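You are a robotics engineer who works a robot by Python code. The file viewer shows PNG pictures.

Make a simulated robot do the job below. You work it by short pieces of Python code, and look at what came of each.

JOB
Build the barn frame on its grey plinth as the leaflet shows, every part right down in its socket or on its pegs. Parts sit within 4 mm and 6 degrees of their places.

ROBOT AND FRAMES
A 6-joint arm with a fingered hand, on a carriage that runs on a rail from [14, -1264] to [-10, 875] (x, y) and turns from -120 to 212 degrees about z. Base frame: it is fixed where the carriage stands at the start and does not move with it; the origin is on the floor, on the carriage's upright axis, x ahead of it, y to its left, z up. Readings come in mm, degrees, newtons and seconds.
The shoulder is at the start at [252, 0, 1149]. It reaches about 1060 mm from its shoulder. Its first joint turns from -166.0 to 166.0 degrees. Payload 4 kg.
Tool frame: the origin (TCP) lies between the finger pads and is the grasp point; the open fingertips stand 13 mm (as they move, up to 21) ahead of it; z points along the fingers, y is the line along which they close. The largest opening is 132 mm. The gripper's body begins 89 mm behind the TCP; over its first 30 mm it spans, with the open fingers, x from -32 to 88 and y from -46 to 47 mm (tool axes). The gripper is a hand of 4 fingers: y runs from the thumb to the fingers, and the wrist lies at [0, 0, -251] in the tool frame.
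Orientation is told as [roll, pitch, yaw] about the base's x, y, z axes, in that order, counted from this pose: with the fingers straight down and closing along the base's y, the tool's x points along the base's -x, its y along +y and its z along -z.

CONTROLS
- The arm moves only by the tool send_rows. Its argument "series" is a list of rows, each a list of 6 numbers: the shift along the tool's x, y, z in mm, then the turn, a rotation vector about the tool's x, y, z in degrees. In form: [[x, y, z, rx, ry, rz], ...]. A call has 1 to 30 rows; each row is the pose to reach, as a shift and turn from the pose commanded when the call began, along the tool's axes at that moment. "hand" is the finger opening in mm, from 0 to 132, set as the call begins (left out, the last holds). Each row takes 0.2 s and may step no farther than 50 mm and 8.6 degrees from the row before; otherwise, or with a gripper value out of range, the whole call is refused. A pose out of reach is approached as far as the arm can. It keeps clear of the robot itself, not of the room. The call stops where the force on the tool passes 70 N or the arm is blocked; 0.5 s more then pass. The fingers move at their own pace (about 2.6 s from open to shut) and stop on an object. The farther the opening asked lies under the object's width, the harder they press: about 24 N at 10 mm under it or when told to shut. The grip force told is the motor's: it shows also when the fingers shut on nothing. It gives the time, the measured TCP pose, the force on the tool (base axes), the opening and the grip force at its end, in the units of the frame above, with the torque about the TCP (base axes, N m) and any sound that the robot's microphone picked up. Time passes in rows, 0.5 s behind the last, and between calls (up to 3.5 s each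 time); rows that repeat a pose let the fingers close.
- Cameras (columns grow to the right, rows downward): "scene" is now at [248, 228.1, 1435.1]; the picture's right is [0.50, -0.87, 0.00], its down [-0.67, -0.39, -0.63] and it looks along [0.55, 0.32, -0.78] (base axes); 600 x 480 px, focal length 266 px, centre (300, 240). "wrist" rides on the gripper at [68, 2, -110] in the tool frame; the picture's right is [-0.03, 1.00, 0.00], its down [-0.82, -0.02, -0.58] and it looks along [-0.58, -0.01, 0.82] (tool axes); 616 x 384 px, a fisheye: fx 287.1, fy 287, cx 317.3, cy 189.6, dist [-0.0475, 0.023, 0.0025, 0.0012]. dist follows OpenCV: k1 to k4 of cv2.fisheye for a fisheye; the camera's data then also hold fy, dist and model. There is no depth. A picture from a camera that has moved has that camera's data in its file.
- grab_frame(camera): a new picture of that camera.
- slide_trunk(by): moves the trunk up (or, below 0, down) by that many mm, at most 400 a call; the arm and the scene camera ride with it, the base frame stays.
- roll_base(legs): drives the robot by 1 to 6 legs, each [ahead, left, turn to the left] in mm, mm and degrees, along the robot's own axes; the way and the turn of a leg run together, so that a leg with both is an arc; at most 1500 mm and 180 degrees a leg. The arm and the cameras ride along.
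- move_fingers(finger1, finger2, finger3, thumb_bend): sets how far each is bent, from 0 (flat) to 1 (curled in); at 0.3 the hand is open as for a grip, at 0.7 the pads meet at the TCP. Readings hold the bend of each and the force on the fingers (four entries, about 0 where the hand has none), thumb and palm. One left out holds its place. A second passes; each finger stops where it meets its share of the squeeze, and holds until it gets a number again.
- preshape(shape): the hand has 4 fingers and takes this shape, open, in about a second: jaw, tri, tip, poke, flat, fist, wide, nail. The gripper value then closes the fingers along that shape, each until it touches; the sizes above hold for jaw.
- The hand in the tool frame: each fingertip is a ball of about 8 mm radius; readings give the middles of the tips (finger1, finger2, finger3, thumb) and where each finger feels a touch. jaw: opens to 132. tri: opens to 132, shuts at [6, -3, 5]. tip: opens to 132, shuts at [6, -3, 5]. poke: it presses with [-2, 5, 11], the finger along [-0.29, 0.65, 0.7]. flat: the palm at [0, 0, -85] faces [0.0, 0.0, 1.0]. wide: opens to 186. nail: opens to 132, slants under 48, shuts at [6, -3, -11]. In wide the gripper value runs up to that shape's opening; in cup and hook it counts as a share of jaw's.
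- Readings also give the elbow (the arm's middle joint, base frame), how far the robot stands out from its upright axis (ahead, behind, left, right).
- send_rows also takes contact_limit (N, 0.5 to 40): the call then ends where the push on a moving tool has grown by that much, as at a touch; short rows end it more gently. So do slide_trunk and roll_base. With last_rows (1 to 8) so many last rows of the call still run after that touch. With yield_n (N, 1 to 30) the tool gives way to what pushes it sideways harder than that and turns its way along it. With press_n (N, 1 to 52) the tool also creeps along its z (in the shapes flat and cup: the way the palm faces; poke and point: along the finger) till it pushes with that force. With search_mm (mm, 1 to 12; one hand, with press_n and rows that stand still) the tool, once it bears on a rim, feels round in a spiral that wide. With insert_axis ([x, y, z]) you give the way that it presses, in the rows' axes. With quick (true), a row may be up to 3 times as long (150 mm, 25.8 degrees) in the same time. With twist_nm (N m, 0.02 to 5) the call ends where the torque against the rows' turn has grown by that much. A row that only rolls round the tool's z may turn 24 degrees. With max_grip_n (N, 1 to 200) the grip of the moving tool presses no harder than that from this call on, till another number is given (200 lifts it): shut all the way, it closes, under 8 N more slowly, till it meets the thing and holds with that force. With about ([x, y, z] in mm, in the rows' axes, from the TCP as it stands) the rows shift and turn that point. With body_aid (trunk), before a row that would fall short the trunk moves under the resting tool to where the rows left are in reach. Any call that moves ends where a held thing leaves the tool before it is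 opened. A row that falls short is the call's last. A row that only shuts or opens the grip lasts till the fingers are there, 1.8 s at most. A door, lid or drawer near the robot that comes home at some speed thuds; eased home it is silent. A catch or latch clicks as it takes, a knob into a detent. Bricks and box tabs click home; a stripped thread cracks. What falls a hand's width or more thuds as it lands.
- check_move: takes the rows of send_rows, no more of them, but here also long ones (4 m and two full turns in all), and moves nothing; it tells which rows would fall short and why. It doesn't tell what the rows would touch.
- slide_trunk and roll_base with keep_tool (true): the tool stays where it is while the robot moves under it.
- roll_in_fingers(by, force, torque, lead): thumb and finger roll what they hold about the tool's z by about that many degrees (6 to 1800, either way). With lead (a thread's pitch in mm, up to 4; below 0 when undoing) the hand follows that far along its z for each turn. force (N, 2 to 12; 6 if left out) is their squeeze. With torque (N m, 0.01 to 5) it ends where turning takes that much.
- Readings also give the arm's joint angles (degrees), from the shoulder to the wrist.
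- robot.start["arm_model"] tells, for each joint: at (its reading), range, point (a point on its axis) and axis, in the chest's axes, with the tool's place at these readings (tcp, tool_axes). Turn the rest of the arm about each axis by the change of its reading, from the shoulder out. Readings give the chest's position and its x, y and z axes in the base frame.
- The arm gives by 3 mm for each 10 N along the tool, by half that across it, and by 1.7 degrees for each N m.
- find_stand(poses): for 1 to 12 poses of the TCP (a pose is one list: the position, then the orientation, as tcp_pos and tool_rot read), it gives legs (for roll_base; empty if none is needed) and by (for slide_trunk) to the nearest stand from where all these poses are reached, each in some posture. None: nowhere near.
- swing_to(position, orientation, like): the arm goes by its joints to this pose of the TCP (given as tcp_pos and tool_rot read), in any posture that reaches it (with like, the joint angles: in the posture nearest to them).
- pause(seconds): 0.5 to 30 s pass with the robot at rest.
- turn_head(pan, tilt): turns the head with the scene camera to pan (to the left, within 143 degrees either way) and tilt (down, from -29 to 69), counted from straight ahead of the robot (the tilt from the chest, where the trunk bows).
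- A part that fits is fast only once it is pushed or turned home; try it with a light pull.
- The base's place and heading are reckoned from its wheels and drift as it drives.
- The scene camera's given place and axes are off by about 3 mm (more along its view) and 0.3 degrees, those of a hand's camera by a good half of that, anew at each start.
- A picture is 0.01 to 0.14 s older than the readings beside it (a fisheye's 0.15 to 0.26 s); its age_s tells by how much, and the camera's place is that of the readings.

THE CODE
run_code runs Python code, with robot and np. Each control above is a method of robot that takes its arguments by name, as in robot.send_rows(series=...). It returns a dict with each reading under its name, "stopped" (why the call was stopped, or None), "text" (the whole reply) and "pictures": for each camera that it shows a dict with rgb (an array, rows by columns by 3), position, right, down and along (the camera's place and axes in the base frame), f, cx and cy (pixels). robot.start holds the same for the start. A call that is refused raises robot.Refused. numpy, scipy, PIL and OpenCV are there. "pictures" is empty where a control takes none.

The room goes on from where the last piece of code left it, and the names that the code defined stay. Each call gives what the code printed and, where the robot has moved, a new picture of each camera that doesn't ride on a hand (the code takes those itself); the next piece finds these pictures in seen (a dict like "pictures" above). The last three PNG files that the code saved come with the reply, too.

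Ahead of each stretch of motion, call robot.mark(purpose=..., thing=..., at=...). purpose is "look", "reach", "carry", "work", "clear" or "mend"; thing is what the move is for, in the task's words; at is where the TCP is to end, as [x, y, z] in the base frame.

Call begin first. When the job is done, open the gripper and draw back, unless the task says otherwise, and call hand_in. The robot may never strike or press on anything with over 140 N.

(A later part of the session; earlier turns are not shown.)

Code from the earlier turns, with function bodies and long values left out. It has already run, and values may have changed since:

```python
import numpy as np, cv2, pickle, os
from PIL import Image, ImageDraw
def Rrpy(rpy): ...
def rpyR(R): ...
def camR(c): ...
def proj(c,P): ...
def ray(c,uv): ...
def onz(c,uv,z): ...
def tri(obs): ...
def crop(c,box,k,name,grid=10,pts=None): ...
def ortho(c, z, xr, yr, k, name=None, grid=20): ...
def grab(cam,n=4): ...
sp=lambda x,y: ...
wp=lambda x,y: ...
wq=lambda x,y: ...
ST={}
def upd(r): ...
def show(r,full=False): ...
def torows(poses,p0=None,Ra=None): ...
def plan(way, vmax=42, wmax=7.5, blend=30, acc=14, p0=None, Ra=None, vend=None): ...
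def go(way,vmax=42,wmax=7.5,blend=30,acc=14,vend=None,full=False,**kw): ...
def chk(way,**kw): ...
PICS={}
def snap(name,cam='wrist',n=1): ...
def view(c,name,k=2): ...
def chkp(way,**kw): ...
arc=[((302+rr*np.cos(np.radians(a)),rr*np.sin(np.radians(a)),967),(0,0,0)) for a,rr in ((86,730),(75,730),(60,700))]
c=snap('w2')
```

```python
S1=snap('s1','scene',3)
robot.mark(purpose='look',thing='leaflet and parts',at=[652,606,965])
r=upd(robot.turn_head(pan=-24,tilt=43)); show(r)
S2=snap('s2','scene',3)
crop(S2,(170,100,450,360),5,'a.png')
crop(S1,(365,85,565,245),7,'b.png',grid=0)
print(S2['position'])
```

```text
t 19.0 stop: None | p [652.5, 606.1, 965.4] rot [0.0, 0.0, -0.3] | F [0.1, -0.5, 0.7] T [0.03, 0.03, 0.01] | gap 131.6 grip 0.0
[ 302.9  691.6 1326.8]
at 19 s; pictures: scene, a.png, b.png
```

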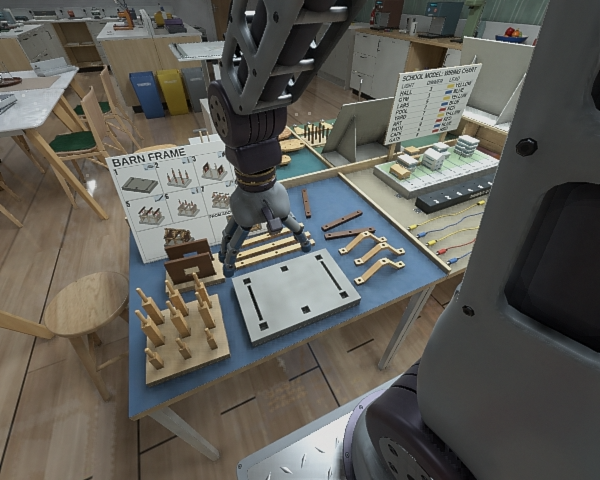

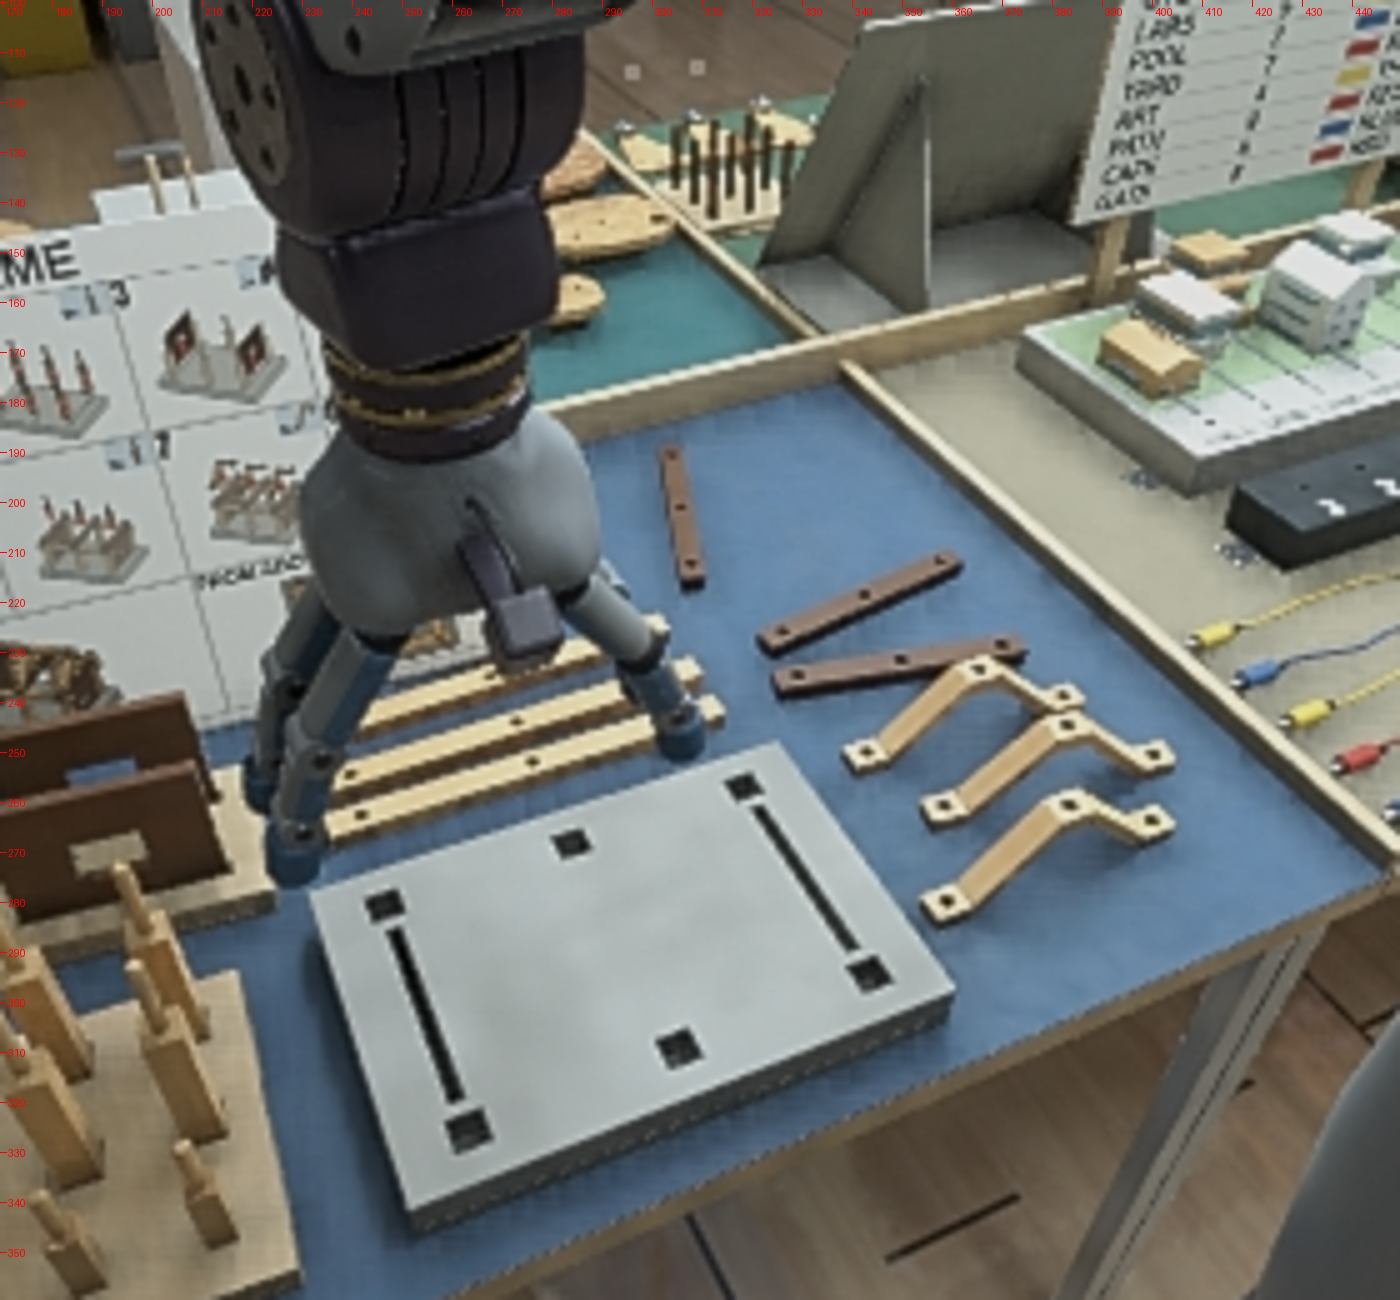

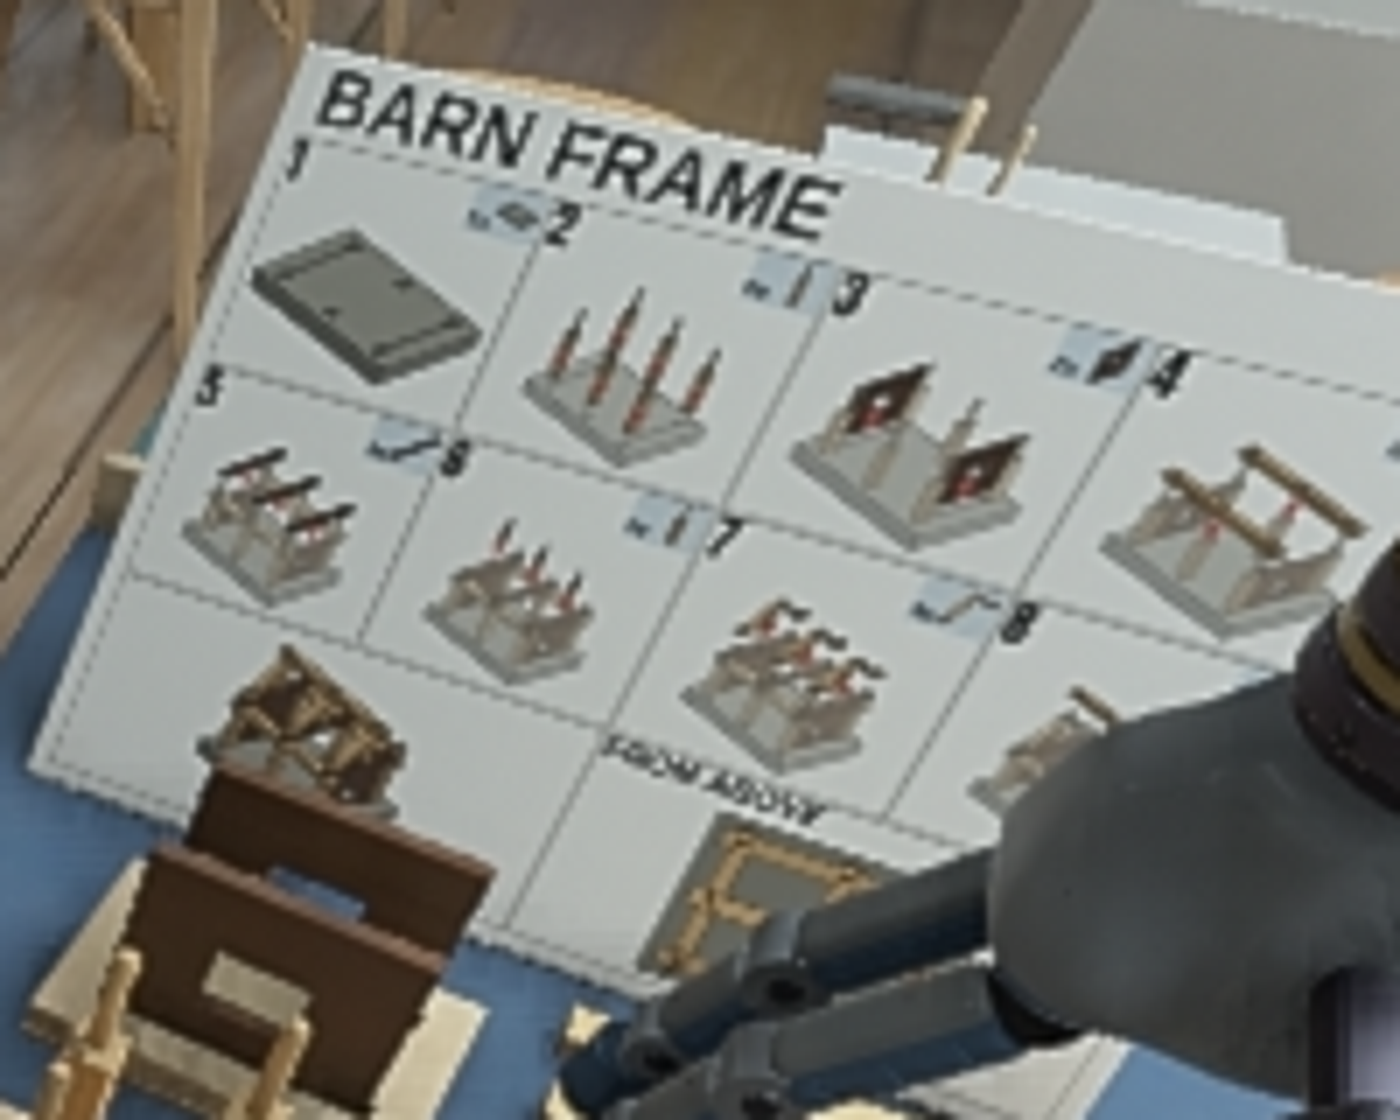

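```python
W2=snap('w2',n=3)
ortho(W2,776,(570,800),(380,700),4.5,'a.png',grid=10)
crop(W2,(395,20,595,220),7,'b.png')
crop(S2,(125,230,245,395),9,'c.png')
```

```text
at 19 s; pictures: a.png, b.png, c.png
```

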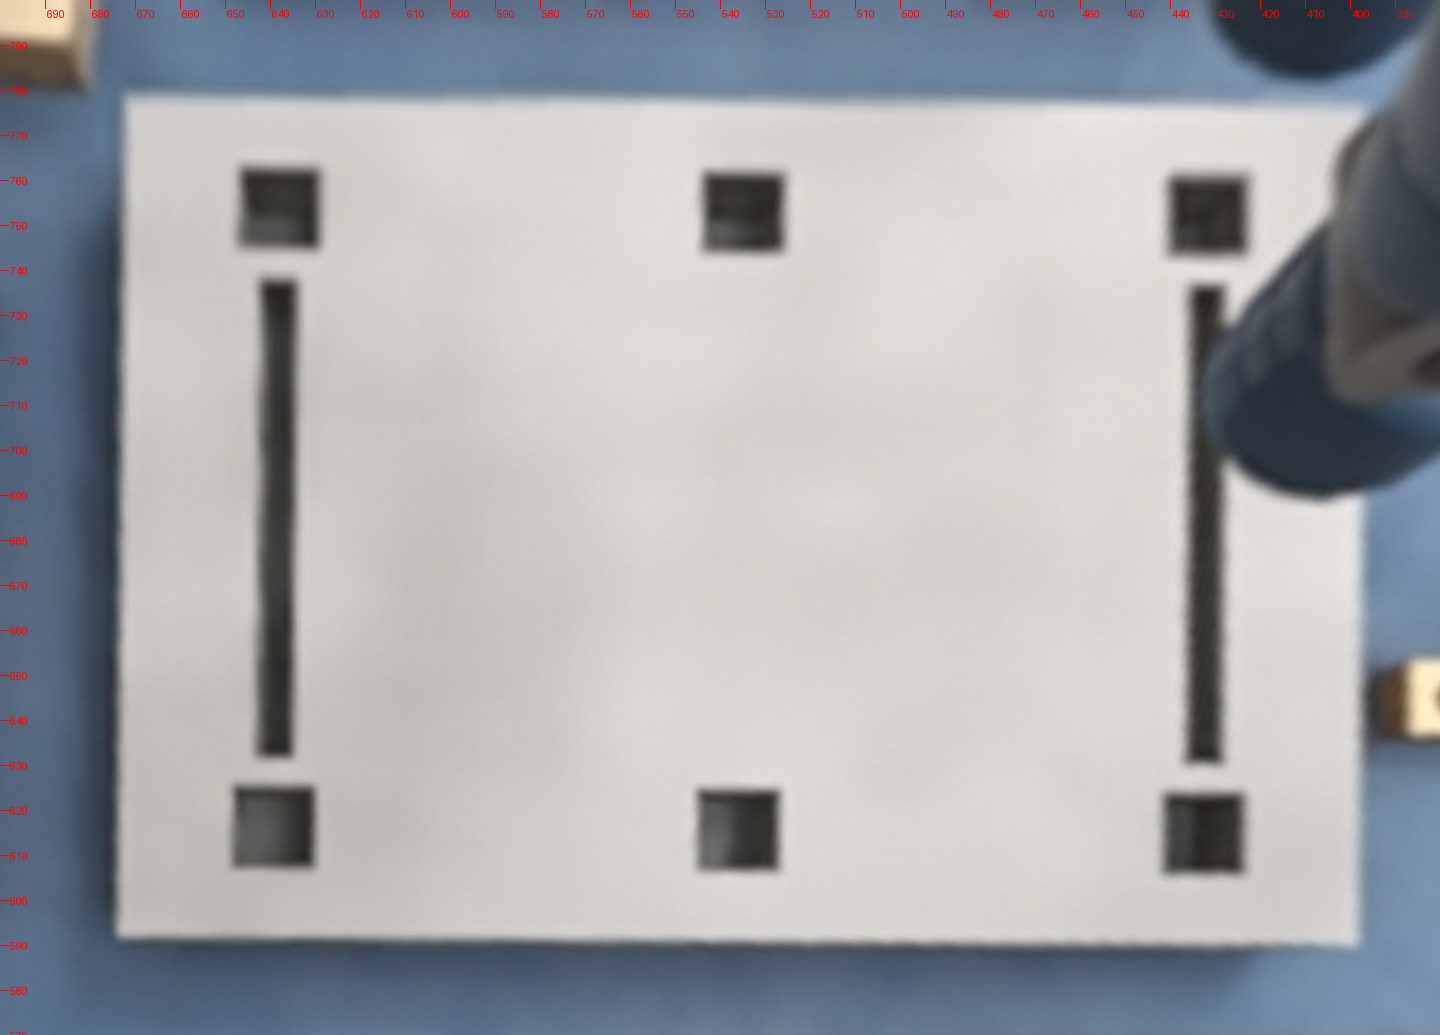

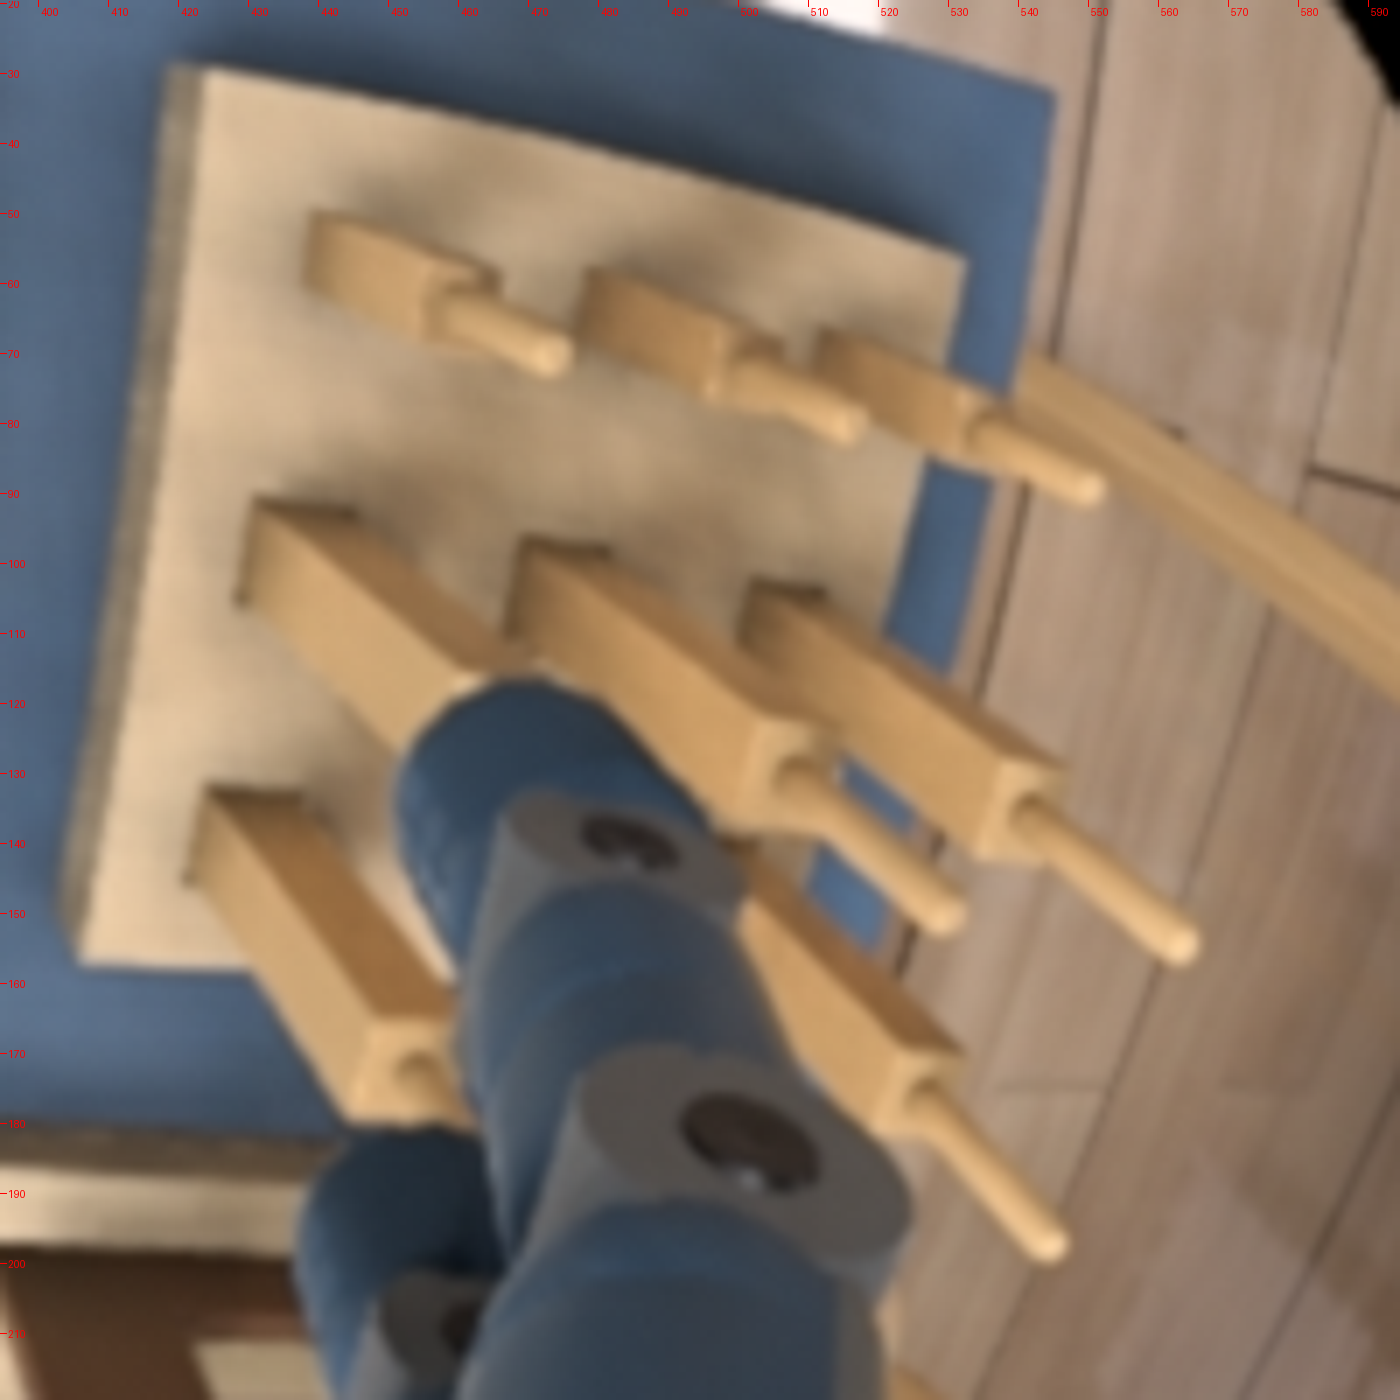

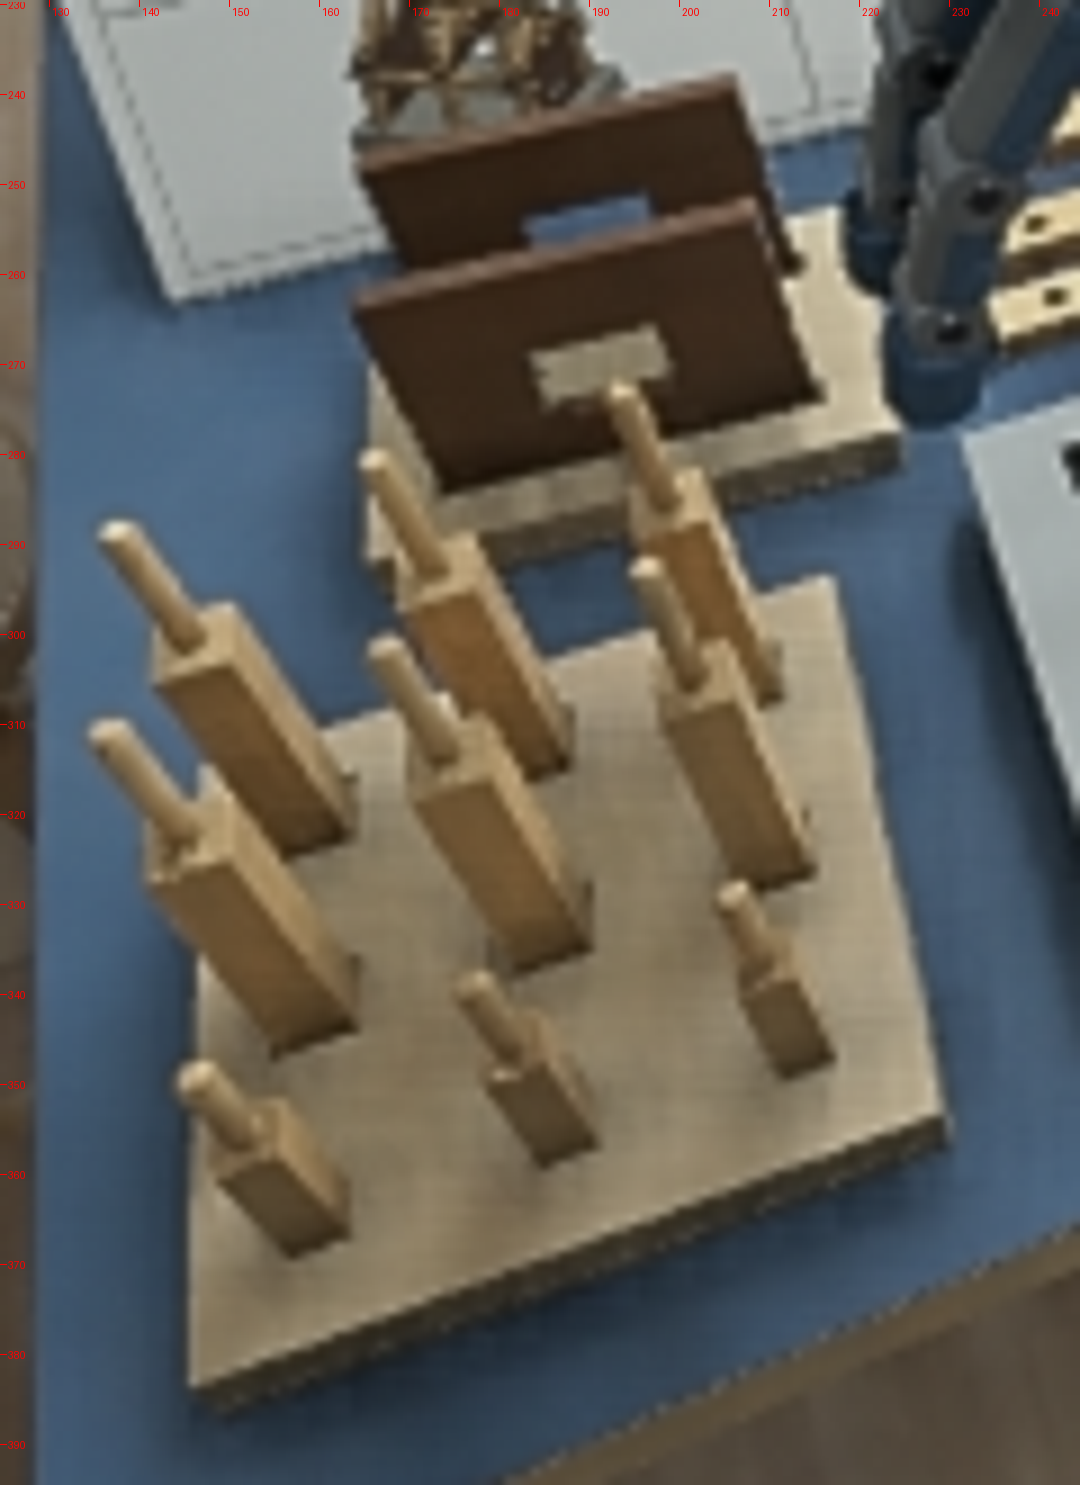

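```python
lib3=r'''
from scipy import ndimage as ndi
def gray(c): return c['rgb'].astype(np.float32)@np.array([.4,.45,.15],np.float32)
def patch(c,P,r,k=5,g=None,Rm=None):
    s=(np.arange(int(2*r*k))+.5)/k-r; A,B=np.meshgrid(s,s,indexing='ij')
    Rm=np.eye(3) if Rm is None else Rm
    uv=proj(c,np.array(P)+np.c_[A.ravel(),B.ravel(),np.zeros(A.size)]@Rm.T).astype(np.float32)
    g=gray(c) if g is None else g
    return cv2.remap(g,uv[:,0].reshape(A.shape),uv[:,1].reshape(A.shape),cv2.INTER_CUBIC),A,B
def blob(c,P,rh,ro,iters=3,find=0):
    # dark hole of radius rh near P, bright ring at ro. returns pixel, point on the plane, area-radius, contrast
    P=np.array(P,float); g=gray(c)
    if find:
        a,A,B=patch(c,P,find+ro,3,g); d=ndi.gaussian_filter(a,rh*3*.6)-ndi.maximum_filter(a*0,1)
        rr=np.hypot(*np.meshgrid(*[np.arange(-int(ro*3),int(ro*3)+1)/3]*2)); ring=(rr>ro-1.5)&(rr<=ro)
        sc=ndi.percentile_filter(a,15,footprint=ring)-d; sc[np.hypot(A,B)>find]=-1e9
        i=np.unravel_index(sc.argmax(),sc.shape); P=P+[A[i],B[i],0]
    for _ in range(iters):
        a,A,B=patch(c,P,ro+1,5,g); rr=np.hypot(A,B)
        hi=np.median(a[(rr>ro-1.2)&(rr<ro)]); lo=np.percentile(a[rr<rh],50 if rh>6 else 15)
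        w=np.clip(((hi+lo)/2-a)/(hi-lo+1e-6)*3+.5,0,1)*(rr<ro)
        lab,n=ndi.label(w>0)
        if n==0: return None
        j=lab[np.unravel_index(np.argmax(w-rr*.05),w.shape)]; w=w*(lab==j)
        P=P+[(w*A).sum()/w.sum(),(w*B).sum()/w.sum(),0]
    return proj(c,P)[0],P,np.sqrt(w.sum()/25/np.pi),hi-lo
'''
open('lib3.py','w').write(lib3); exec(lib3)
OBS=[]  # (pic, point, uv, sigma)
PT={}
for i,x in enumerate((615.5,753)):
    for j,y in enumerate((432,535.5,639)): PT['sock%d%d'%(i,j)]=np.array([x,y,776.])
for i,x in enumerate((837,873,920)):
    for j,y in enumerate((422,526,630)): PT['beam%d%d'%(i,j)]=np.array([x,y,759.])
vis={'w2':[k for k in PT],'s2':[k for k in PT if k not in('beam10','beam20','beam22','beam00')],'s1':[k for k in PT if k.startswith('sock')],'S0':[k for k in PT if k!='sock02'],'W0':[k for k in PT if k.startswith('sock')]}
for pn,ks in vis.items():
    for k in ks:
        b=blob(PICS[pn],PT[k],9,15,find=8) if k.startswith('sock') else blob(PICS[pn],PT[k],3.5,7.5,find=7)
        if b is None: continue
        print(pn,k,b[1],round(b[2],1),int(b[3]))
        OBS.append((pn,k,b[0],.15 if k.startswith('sock') else .3))
```

```text
w2 sock00 [614.76 432.42 776.  ] 9.9 155
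w2 sock01 [615.58 535.75 776.  ] 10.0 151
w2 sock02 [616.24 639.02 776.  ] 10.3 111
w2 sock10 [752.07 431.47 776.  ] 9.7 168
w2 sock11 [752.84 534.67 776.  ] 9.9 161
w2 sock12 [753.77 637.7  776.  ] 9.8 144
w2 beam00 [834.44 424.61 759.  ] 3.5 155
w2 beam01 [834.49 527.35 759.  ] 3.6 171
w2 beam02 [834.85 630.25 759.  ] 3.7 163
w2 beam10 [871.25 422.12 759.  ] 3.6 160
w2 beam11 [870.13 524.72 759.  ] 3.6 155
w2 beam12 [868.98 627.39 759.  ] 3.6 167
w2 beam20 [918.86 422.4  759.  ] 3.7 150
w2 beam21 [916.11 524.94 759.  ] 3.6 142
w2 beam22 [913.17 628.01 759.  ] 3.6 147
s2 sock00 [615.75 431.71 776.  ] 9.8 148
s2 sock01 [616.32 536.42 776.  ] 9.8 148
s2 sock02 [616.83 641.12 776.  ] 10.0 125
s2 sock10 [755.73 430.64 776.  ] 9.8 154
s2 sock11 [756.41 535.49 776.  ] 9.8 145
s2 sock12 [756.82 640.14 776.  ] 9.8 137
s2 beam01 [839.9  528.19 759.  ] 3.8 152
s2 beam02 [840.15 632.89 759.  ] 3.8 162
s2 beam11 [876.35 525.03 759.  ] 3.7 139
s2 beam12 [874.36 630.16 759.  ] 3.7 146
s2 beam21 [923.66 521.65 759.  ] 5.2 89
s1 sock00 [614.04 433.75 776.  ] 10.1 146
s1 sock01 [615.06 538.33 776.  ] 10.0 150
s1 sock02 [615.79 642.89 776.  ] 10.0 130
s1 sock10 [753.82 432.64 776.  ] 10.0 151
s1 sock11 [754.83 537.2  776.  ] 10.0 148
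s1 sock12 [755.67 641.83 776.  ] 9.9 141
S0 sock00 [615.41 432.58 776.  ] 9.9 126
S0 sock01 [617.44 536.97 776.  ] 9.2 125
S0 sock10 [755.53 431.56 776.  ] 9.5 147
S0 sock11 [756.46 536.78 776.  ] 9.8 130
S0 sock12 [757.71 641.49 776.  ] 9.8 119
S0 beam00 [839.09 424.56 759.  ] 3.9 139
S0 beam01 [839.94 529.28 759.  ] 3.6 102
S0 beam02 [840.45 633.4  759.  ] 3.8 101
S0 beam10 [877.52 421.39 759.  ] 3.9 136
S0 beam11 [875.62 526.   759.  ] 4.1 117
S0 beam12 [875.59 631.44 759.  ] 4.2 100
S0 beam20 [926.15 422.66 759.  ] 3.6 117
S0 beam21 [923.51 526.97 759.  ] 4.1 111
S0 beam22 [920.84 632.23 759.  ] 4.4 97
W0 sock00 [609.25 431.93 776.  ] 9.6 127
W0 sock01 [610.13 535.75 776.  ] 9.6 139
W0 sock02 [611.12 639.64 776.  ] 9.7 133
W0 sock10 [746.5  430.28 776.  ] 10.0 110
W0 sock11 [748.31 534.11 776.  ] 9.7 113
W0 sock12 [749.44 637.98 776.  ] 9.7 110
at 19 s; pictures: none, as the robot has not moved
```

```python
a=lambda x,y:(395+x/7-.5,20+y/7-.5)
b=lambda x,y:(125+x/9-.5,230+y/9-.5)
for n,p,q in [('k0',(553,355),(734,893)),('k1',(848,422),(474,983)),('k2',(1088,488),(197,1075)),('p01',(945,913),(386,650)),('p02',(1180,945),(108,733)),('p12',(1048,1243),(118,535)),
  ('p02 shoulder',(1025,812),(190,838)),('p01 shoulder',(790,778),(448,757)),('p12 sh',(920,1098),(195,645)),('p10 sh',(410,1070),(668,503)),('k0 sh',(452,305),(768,968)),('rack c',(203,70),(943,1110)),('rack c2',(78,963),(833,577)),('rack c3',(967,262),(188,1387)),('table c',(1055,92),(45,1690))]:
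    print(n,tri([(W2,a(*p)),(S2,b(*q))]))
robot.mark(purpose='reach',thing='first post',at=[670,748,845])
r=upd(robot.preshape(shape='tip')); show(r,True)
c=snap('w3'); view(c,'a.png'); s=snap('s3','scene'); crop(s,(190,130,340,310),7,'b.png')
```

```text
k0 (array([623.16, 752.18, 834.44]), [1.1481958482426142, 0.536110494674301])
k1 (array([625.76, 807.37, 832.88]), [1.1005768394541893, 0.5752428529885788])
k2 (array([628.12, 862.45, 833.04]), [1.093073738706446, 0.6410632327158499])
p01 (array([681.13, 805.62, 881.94]), [1.297895443674852, 0.6305821214165105])
p02 (array([683.76, 861.09, 881.74]), [1.016722176720305, 0.5614631339132632])
p12 (array([739.57, 859.31, 880.89]), [1.1478996119615168, 0.6392301965176179])
p02 shoulder (array([682.53, 860.15, 840.1 ]), [1.0671002870969009, 0.6109235844840358])
p01 shoulder (array([680.9 , 805.71, 839.44]), [1.2035622314884078, 0.6180453192009389])
p12 sh (array([738.55, 858.55, 838.88]), [0.7304072614804679, 0.4188139444637018])
p10 sh (array([733.45, 747.99, 839.57]), [1.790322561329124, 0.8446040999272947])
k0 sh (array([622.72, 752.6 , 801.46]), [0.719824049009505, 0.35690343146189135])
rack c (array([593.75, 725.4 , 761.35]), [1.1307911843968368, 0.5846058081116733])
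rack c2 (array([758.96, 718.48, 759.6 ]), [1.1750629545505362, 0.5990688290628171])
rack c3 (array([601.64, 891.41, 759.79]), [0.9135404636325267, 0.6137873443663117])
table c (array([561.53, 928.08, 738.72]), [0.4066904537512608, 0.30452575581212316])
t 19.9 stop: None | p [652.5, 606.1, 965.4] rot [0.0, 0.0, -0.3] | F [0.0, -0.1, 0.2] T [-0.01, -0.01, -0.02] | gap 131.6 grip 0.1
   ff [0.0, 0.1, 0.0, 0.0, 0.0, 0.1] tips [[18.6, 73.8, 5.1], [-17.9, 73.6, 4.9], [-19.1, -73.5, 3.8], [18.3, -74.5, 5.3]] bend [0.3, 0.3, 0.3, 0.3]
at 20 s; pictures: scene, a.png, b.png
```

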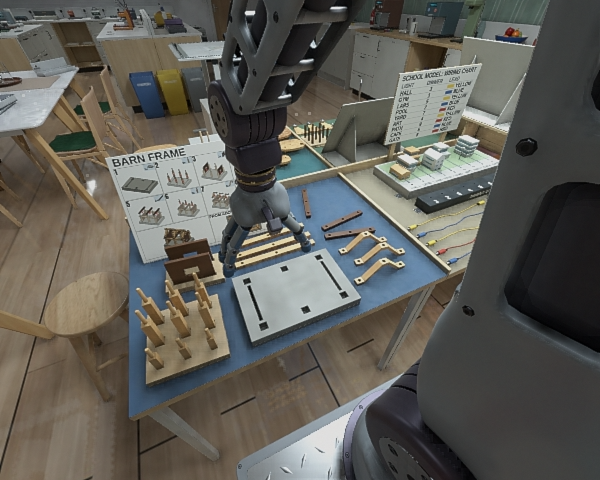

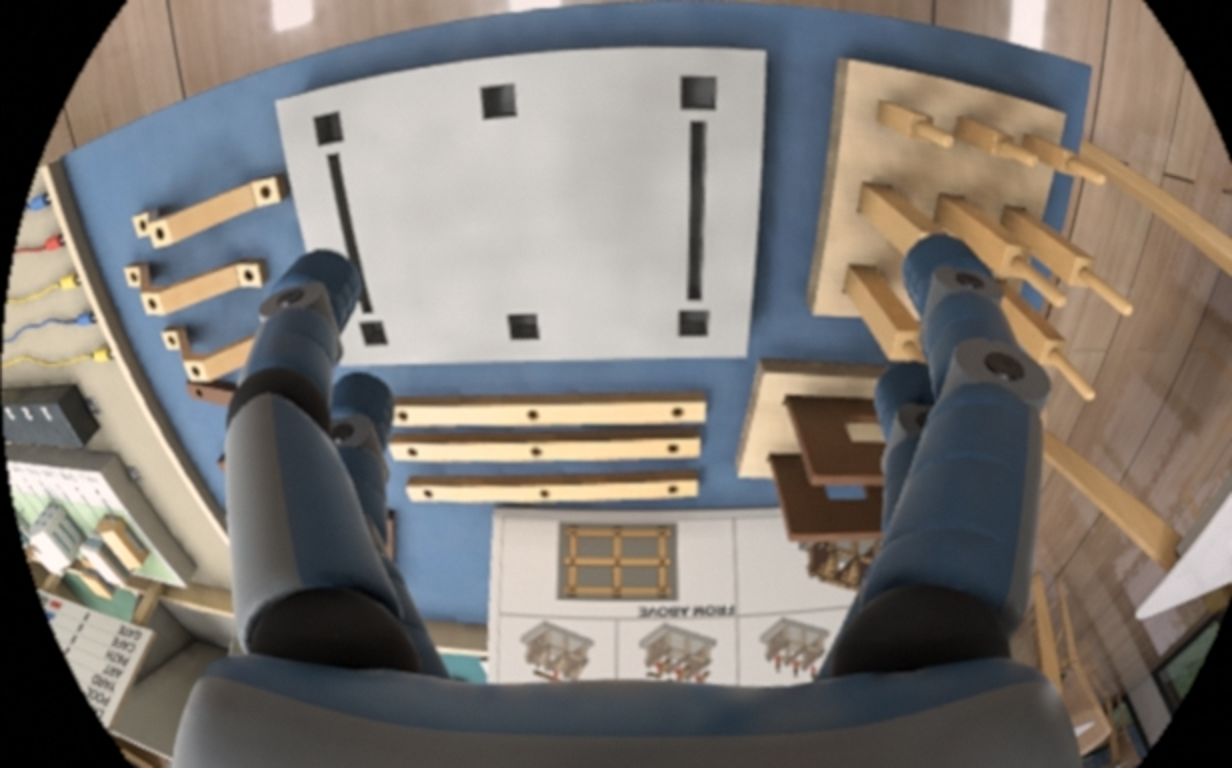

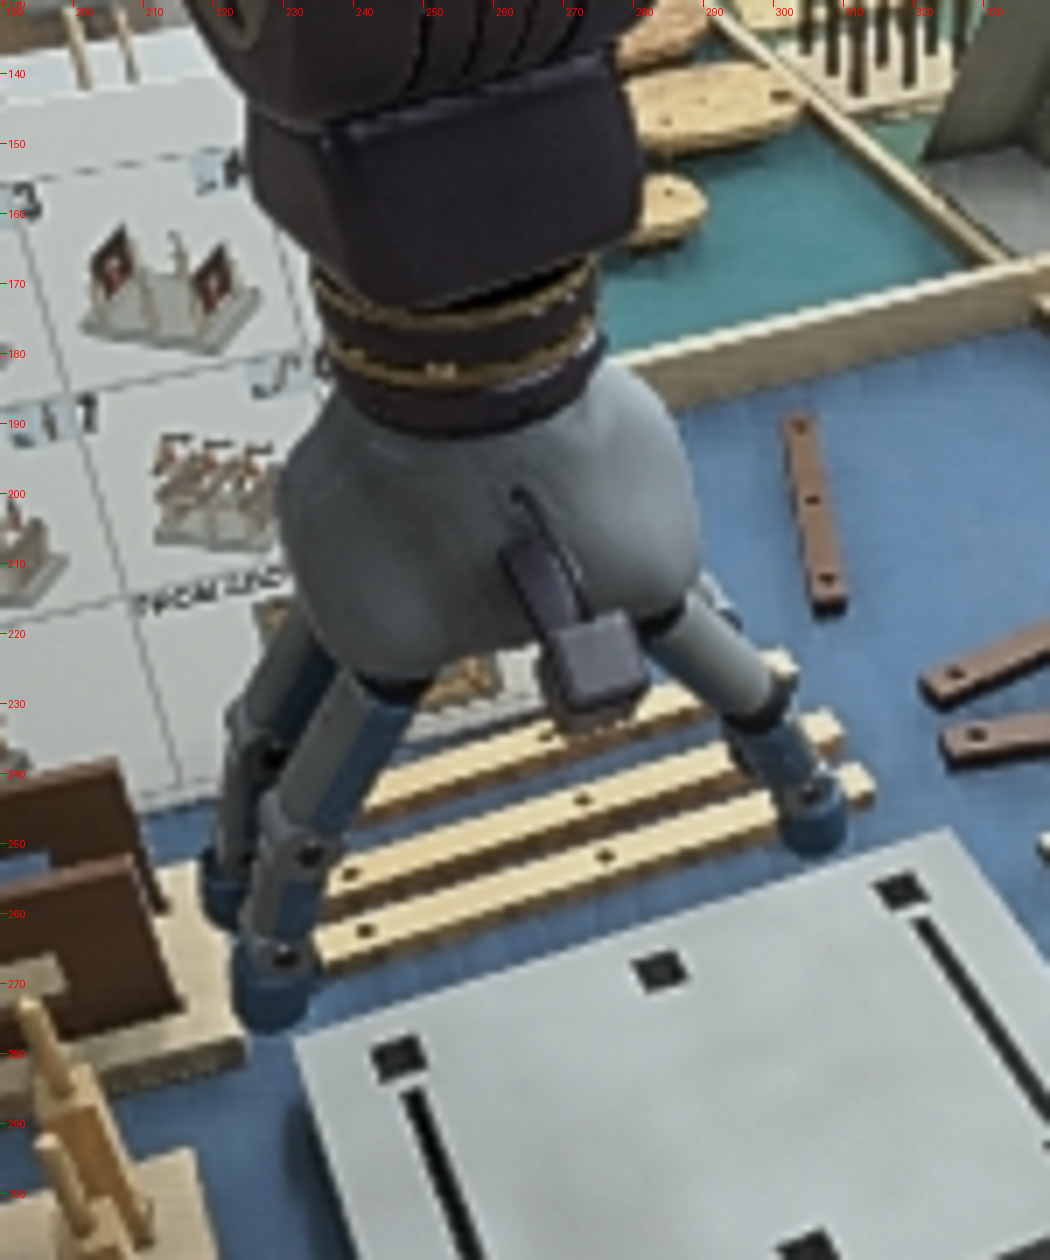

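```python
robot.mark(purpose='reach',thing='first post',at=[665,750,920])
r=go([((660,700,950),(0,0,-1)),((665,750,920),(0,0,-2))],hand=36,vmax=26,acc=8,blend=50,full=True)
c=snap('w4',n=2); view(c,'a.png'); s=snap('s4','scene'); crop(s,(100,140,260,400),5,'b.png')
```

```text
t 22.2 stop: None | p [665.2, 750.7, 919.1] rot [0.0, 0.3, -1.8] | F [1.0, 1.1, 0.2] T [-0.02, -0.03, -0.01] | gap 34.0 grip 0.0
   ff [0.0, 0.0, 0.0, 0.0, 0.0, 0.0] tips [[18.0, 24.0, 4.9], [-18.2, 23.2, 4.9], [-17.5, -23.4, 4.8], [17.4, -25.3, 5.4]] bend [0.6, 0.6, 0.6, 0.59]
    joints allow a turn about the tool's z of: [230.0, -110.0]
at 22 s; pictures: scene, a.png, b.png
```

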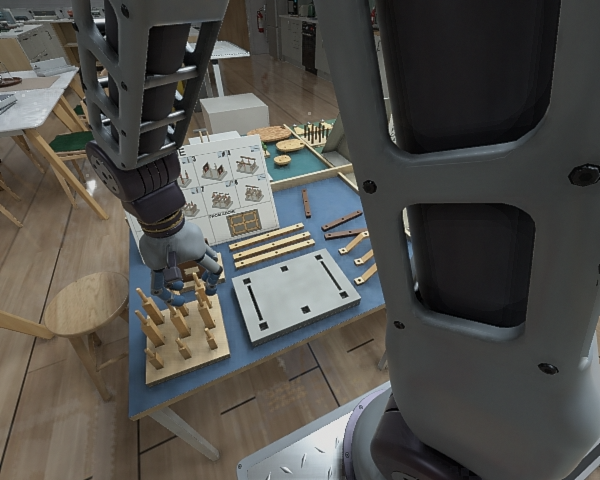

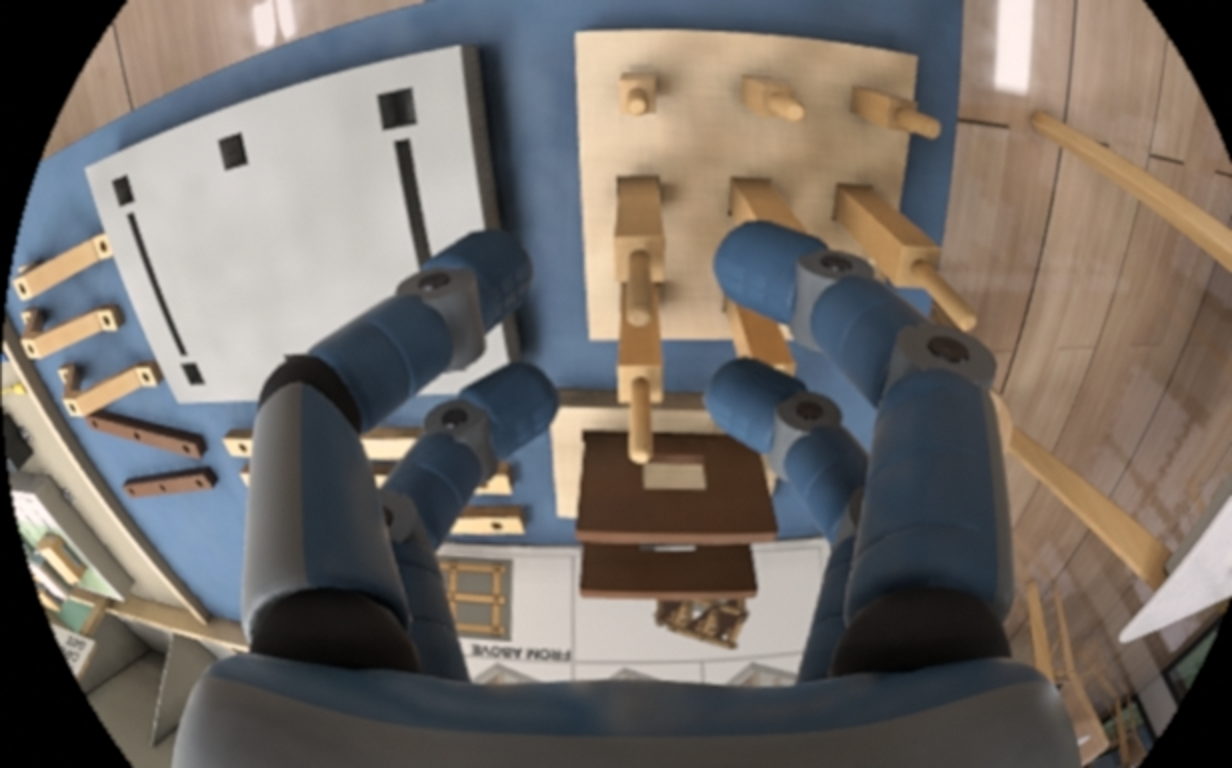

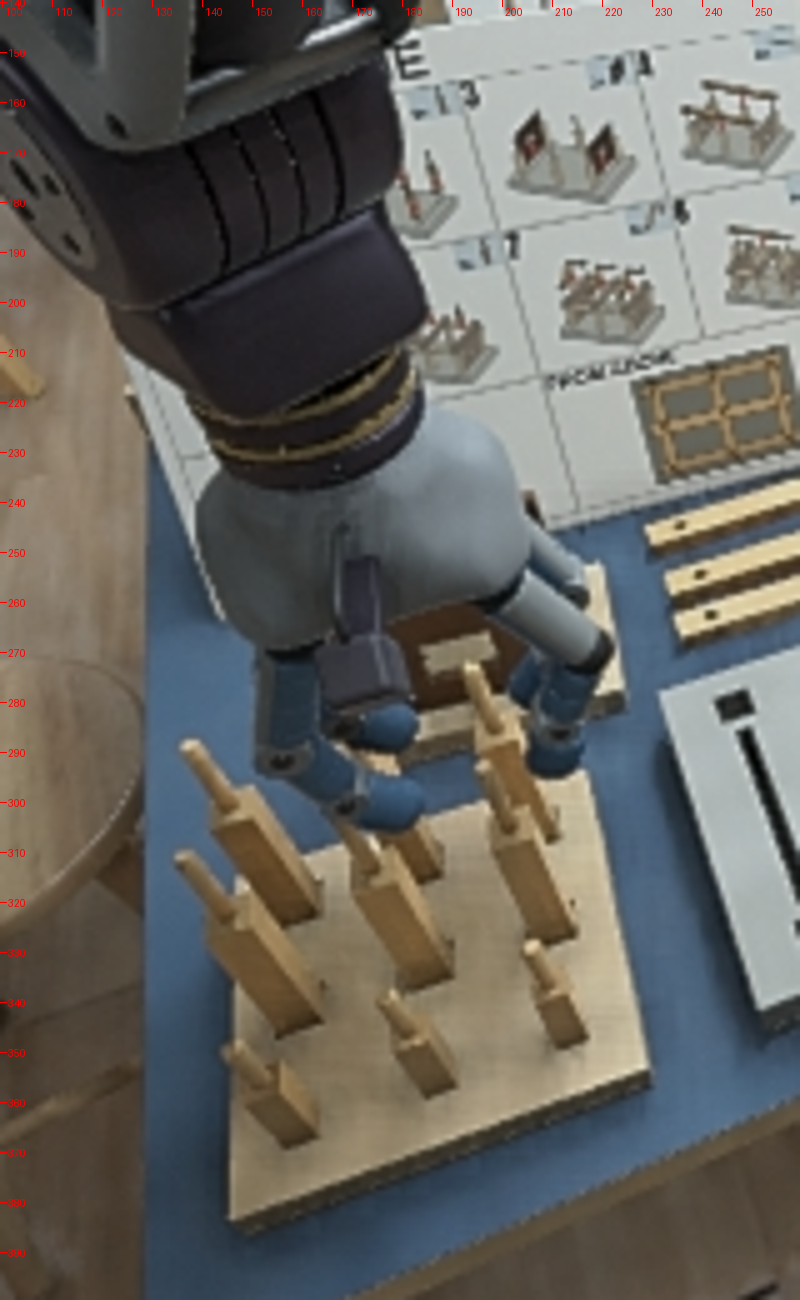

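```python
W4=PICS['w4']
def toolcam(c):
    d=dict(c); R=c['tR']; d['position']=R.T@(c['position']-c['tp'])
    for k in('right','down','along'): d[k]=R.T@c[k]
    return d
for n in('w2','w3','w4'):
    t=toolcam(PICS[n]); print(t['position'],np.round(camR(t),4).tolist(),PICS[n]['position'],PICS[n]['tp'])
def sideview(c,x,name,k=8,yr=(-90,90),zr=(-90,25)):
    t=toolcam(c); ys=yr[0]+(np.arange(int((yr[1]-yr[0])*k))+.5)/k; zs=zr[0]+(np.arange(int((zr[1]-zr[0])*k))+.5)/k
    Y,Z=np.meshgrid(ys,zs); uv=proj(t,np.c_[np.full(Y.size,x),Y.ravel(),Z.ravel()]).astype(np.float32)
    a=cv2.remap(c['rgb'].astype(np.float32),uv[:,0].reshape(Y.shape),uv[:,1].reshape(Y.shape),cv2.INTER_CUBIC)
    im=Image.fromarray(np.clip(a,0,255).astype(np.uint8)); d=ImageDraw.Draw(im)
    for y in range(yr[0],yr[1],10): d.line([(y-yr[0])*k,0,(y-yr[0])*k,im.size[1]],fill=(255,0,0)); d.text(((y-yr[0])*k+2,2),str(y),fill=(255,255,0))
    for z in range(zr[0],zr[1],10): d.line([0,(z-zr[0])*k,im.size[0],(z-zr[0])*k],fill=(255,0,0)); d.text((2,(z-zr[0])*k+2),str(z),fill=(255,255,0))
    im.save(name)
sideview(W4,18,'a.png'); sideview(W4,-18,'b.png'); sideview(W2,18,'c.png',yr=(-100,100),k=7)
```

```text
[  68.91    1.74 -110.  ] [[-0.0239, 0.9997, 0.0007], [-0.8176, -0.0191, -0.5755], [-0.5754, -0.0143, 0.8178]] [ 583.6  608.2 1075.4] [652.5 606.1 965.4]
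[  68.91    1.74 -110.  ] [[-0.0239, 0.9997, 0.0007], [-0.8176, -0.0191, -0.5755], [-0.5754, -0.0143, 0.8178]] [ 583.6  608.2 1075.4] [652.5 606.1 965.4]
[  68.17    1.98 -108.84] [[-0.0269, 0.9996, 0.0021], [-0.8159, -0.0207, -0.5779], [-0.5776, -0.0173, 0.8161]] [ 597.7  754.8 1028.3] [665.2 750.7 919.1]
at 22 s; pictures: a.png, b.png, c.png
```

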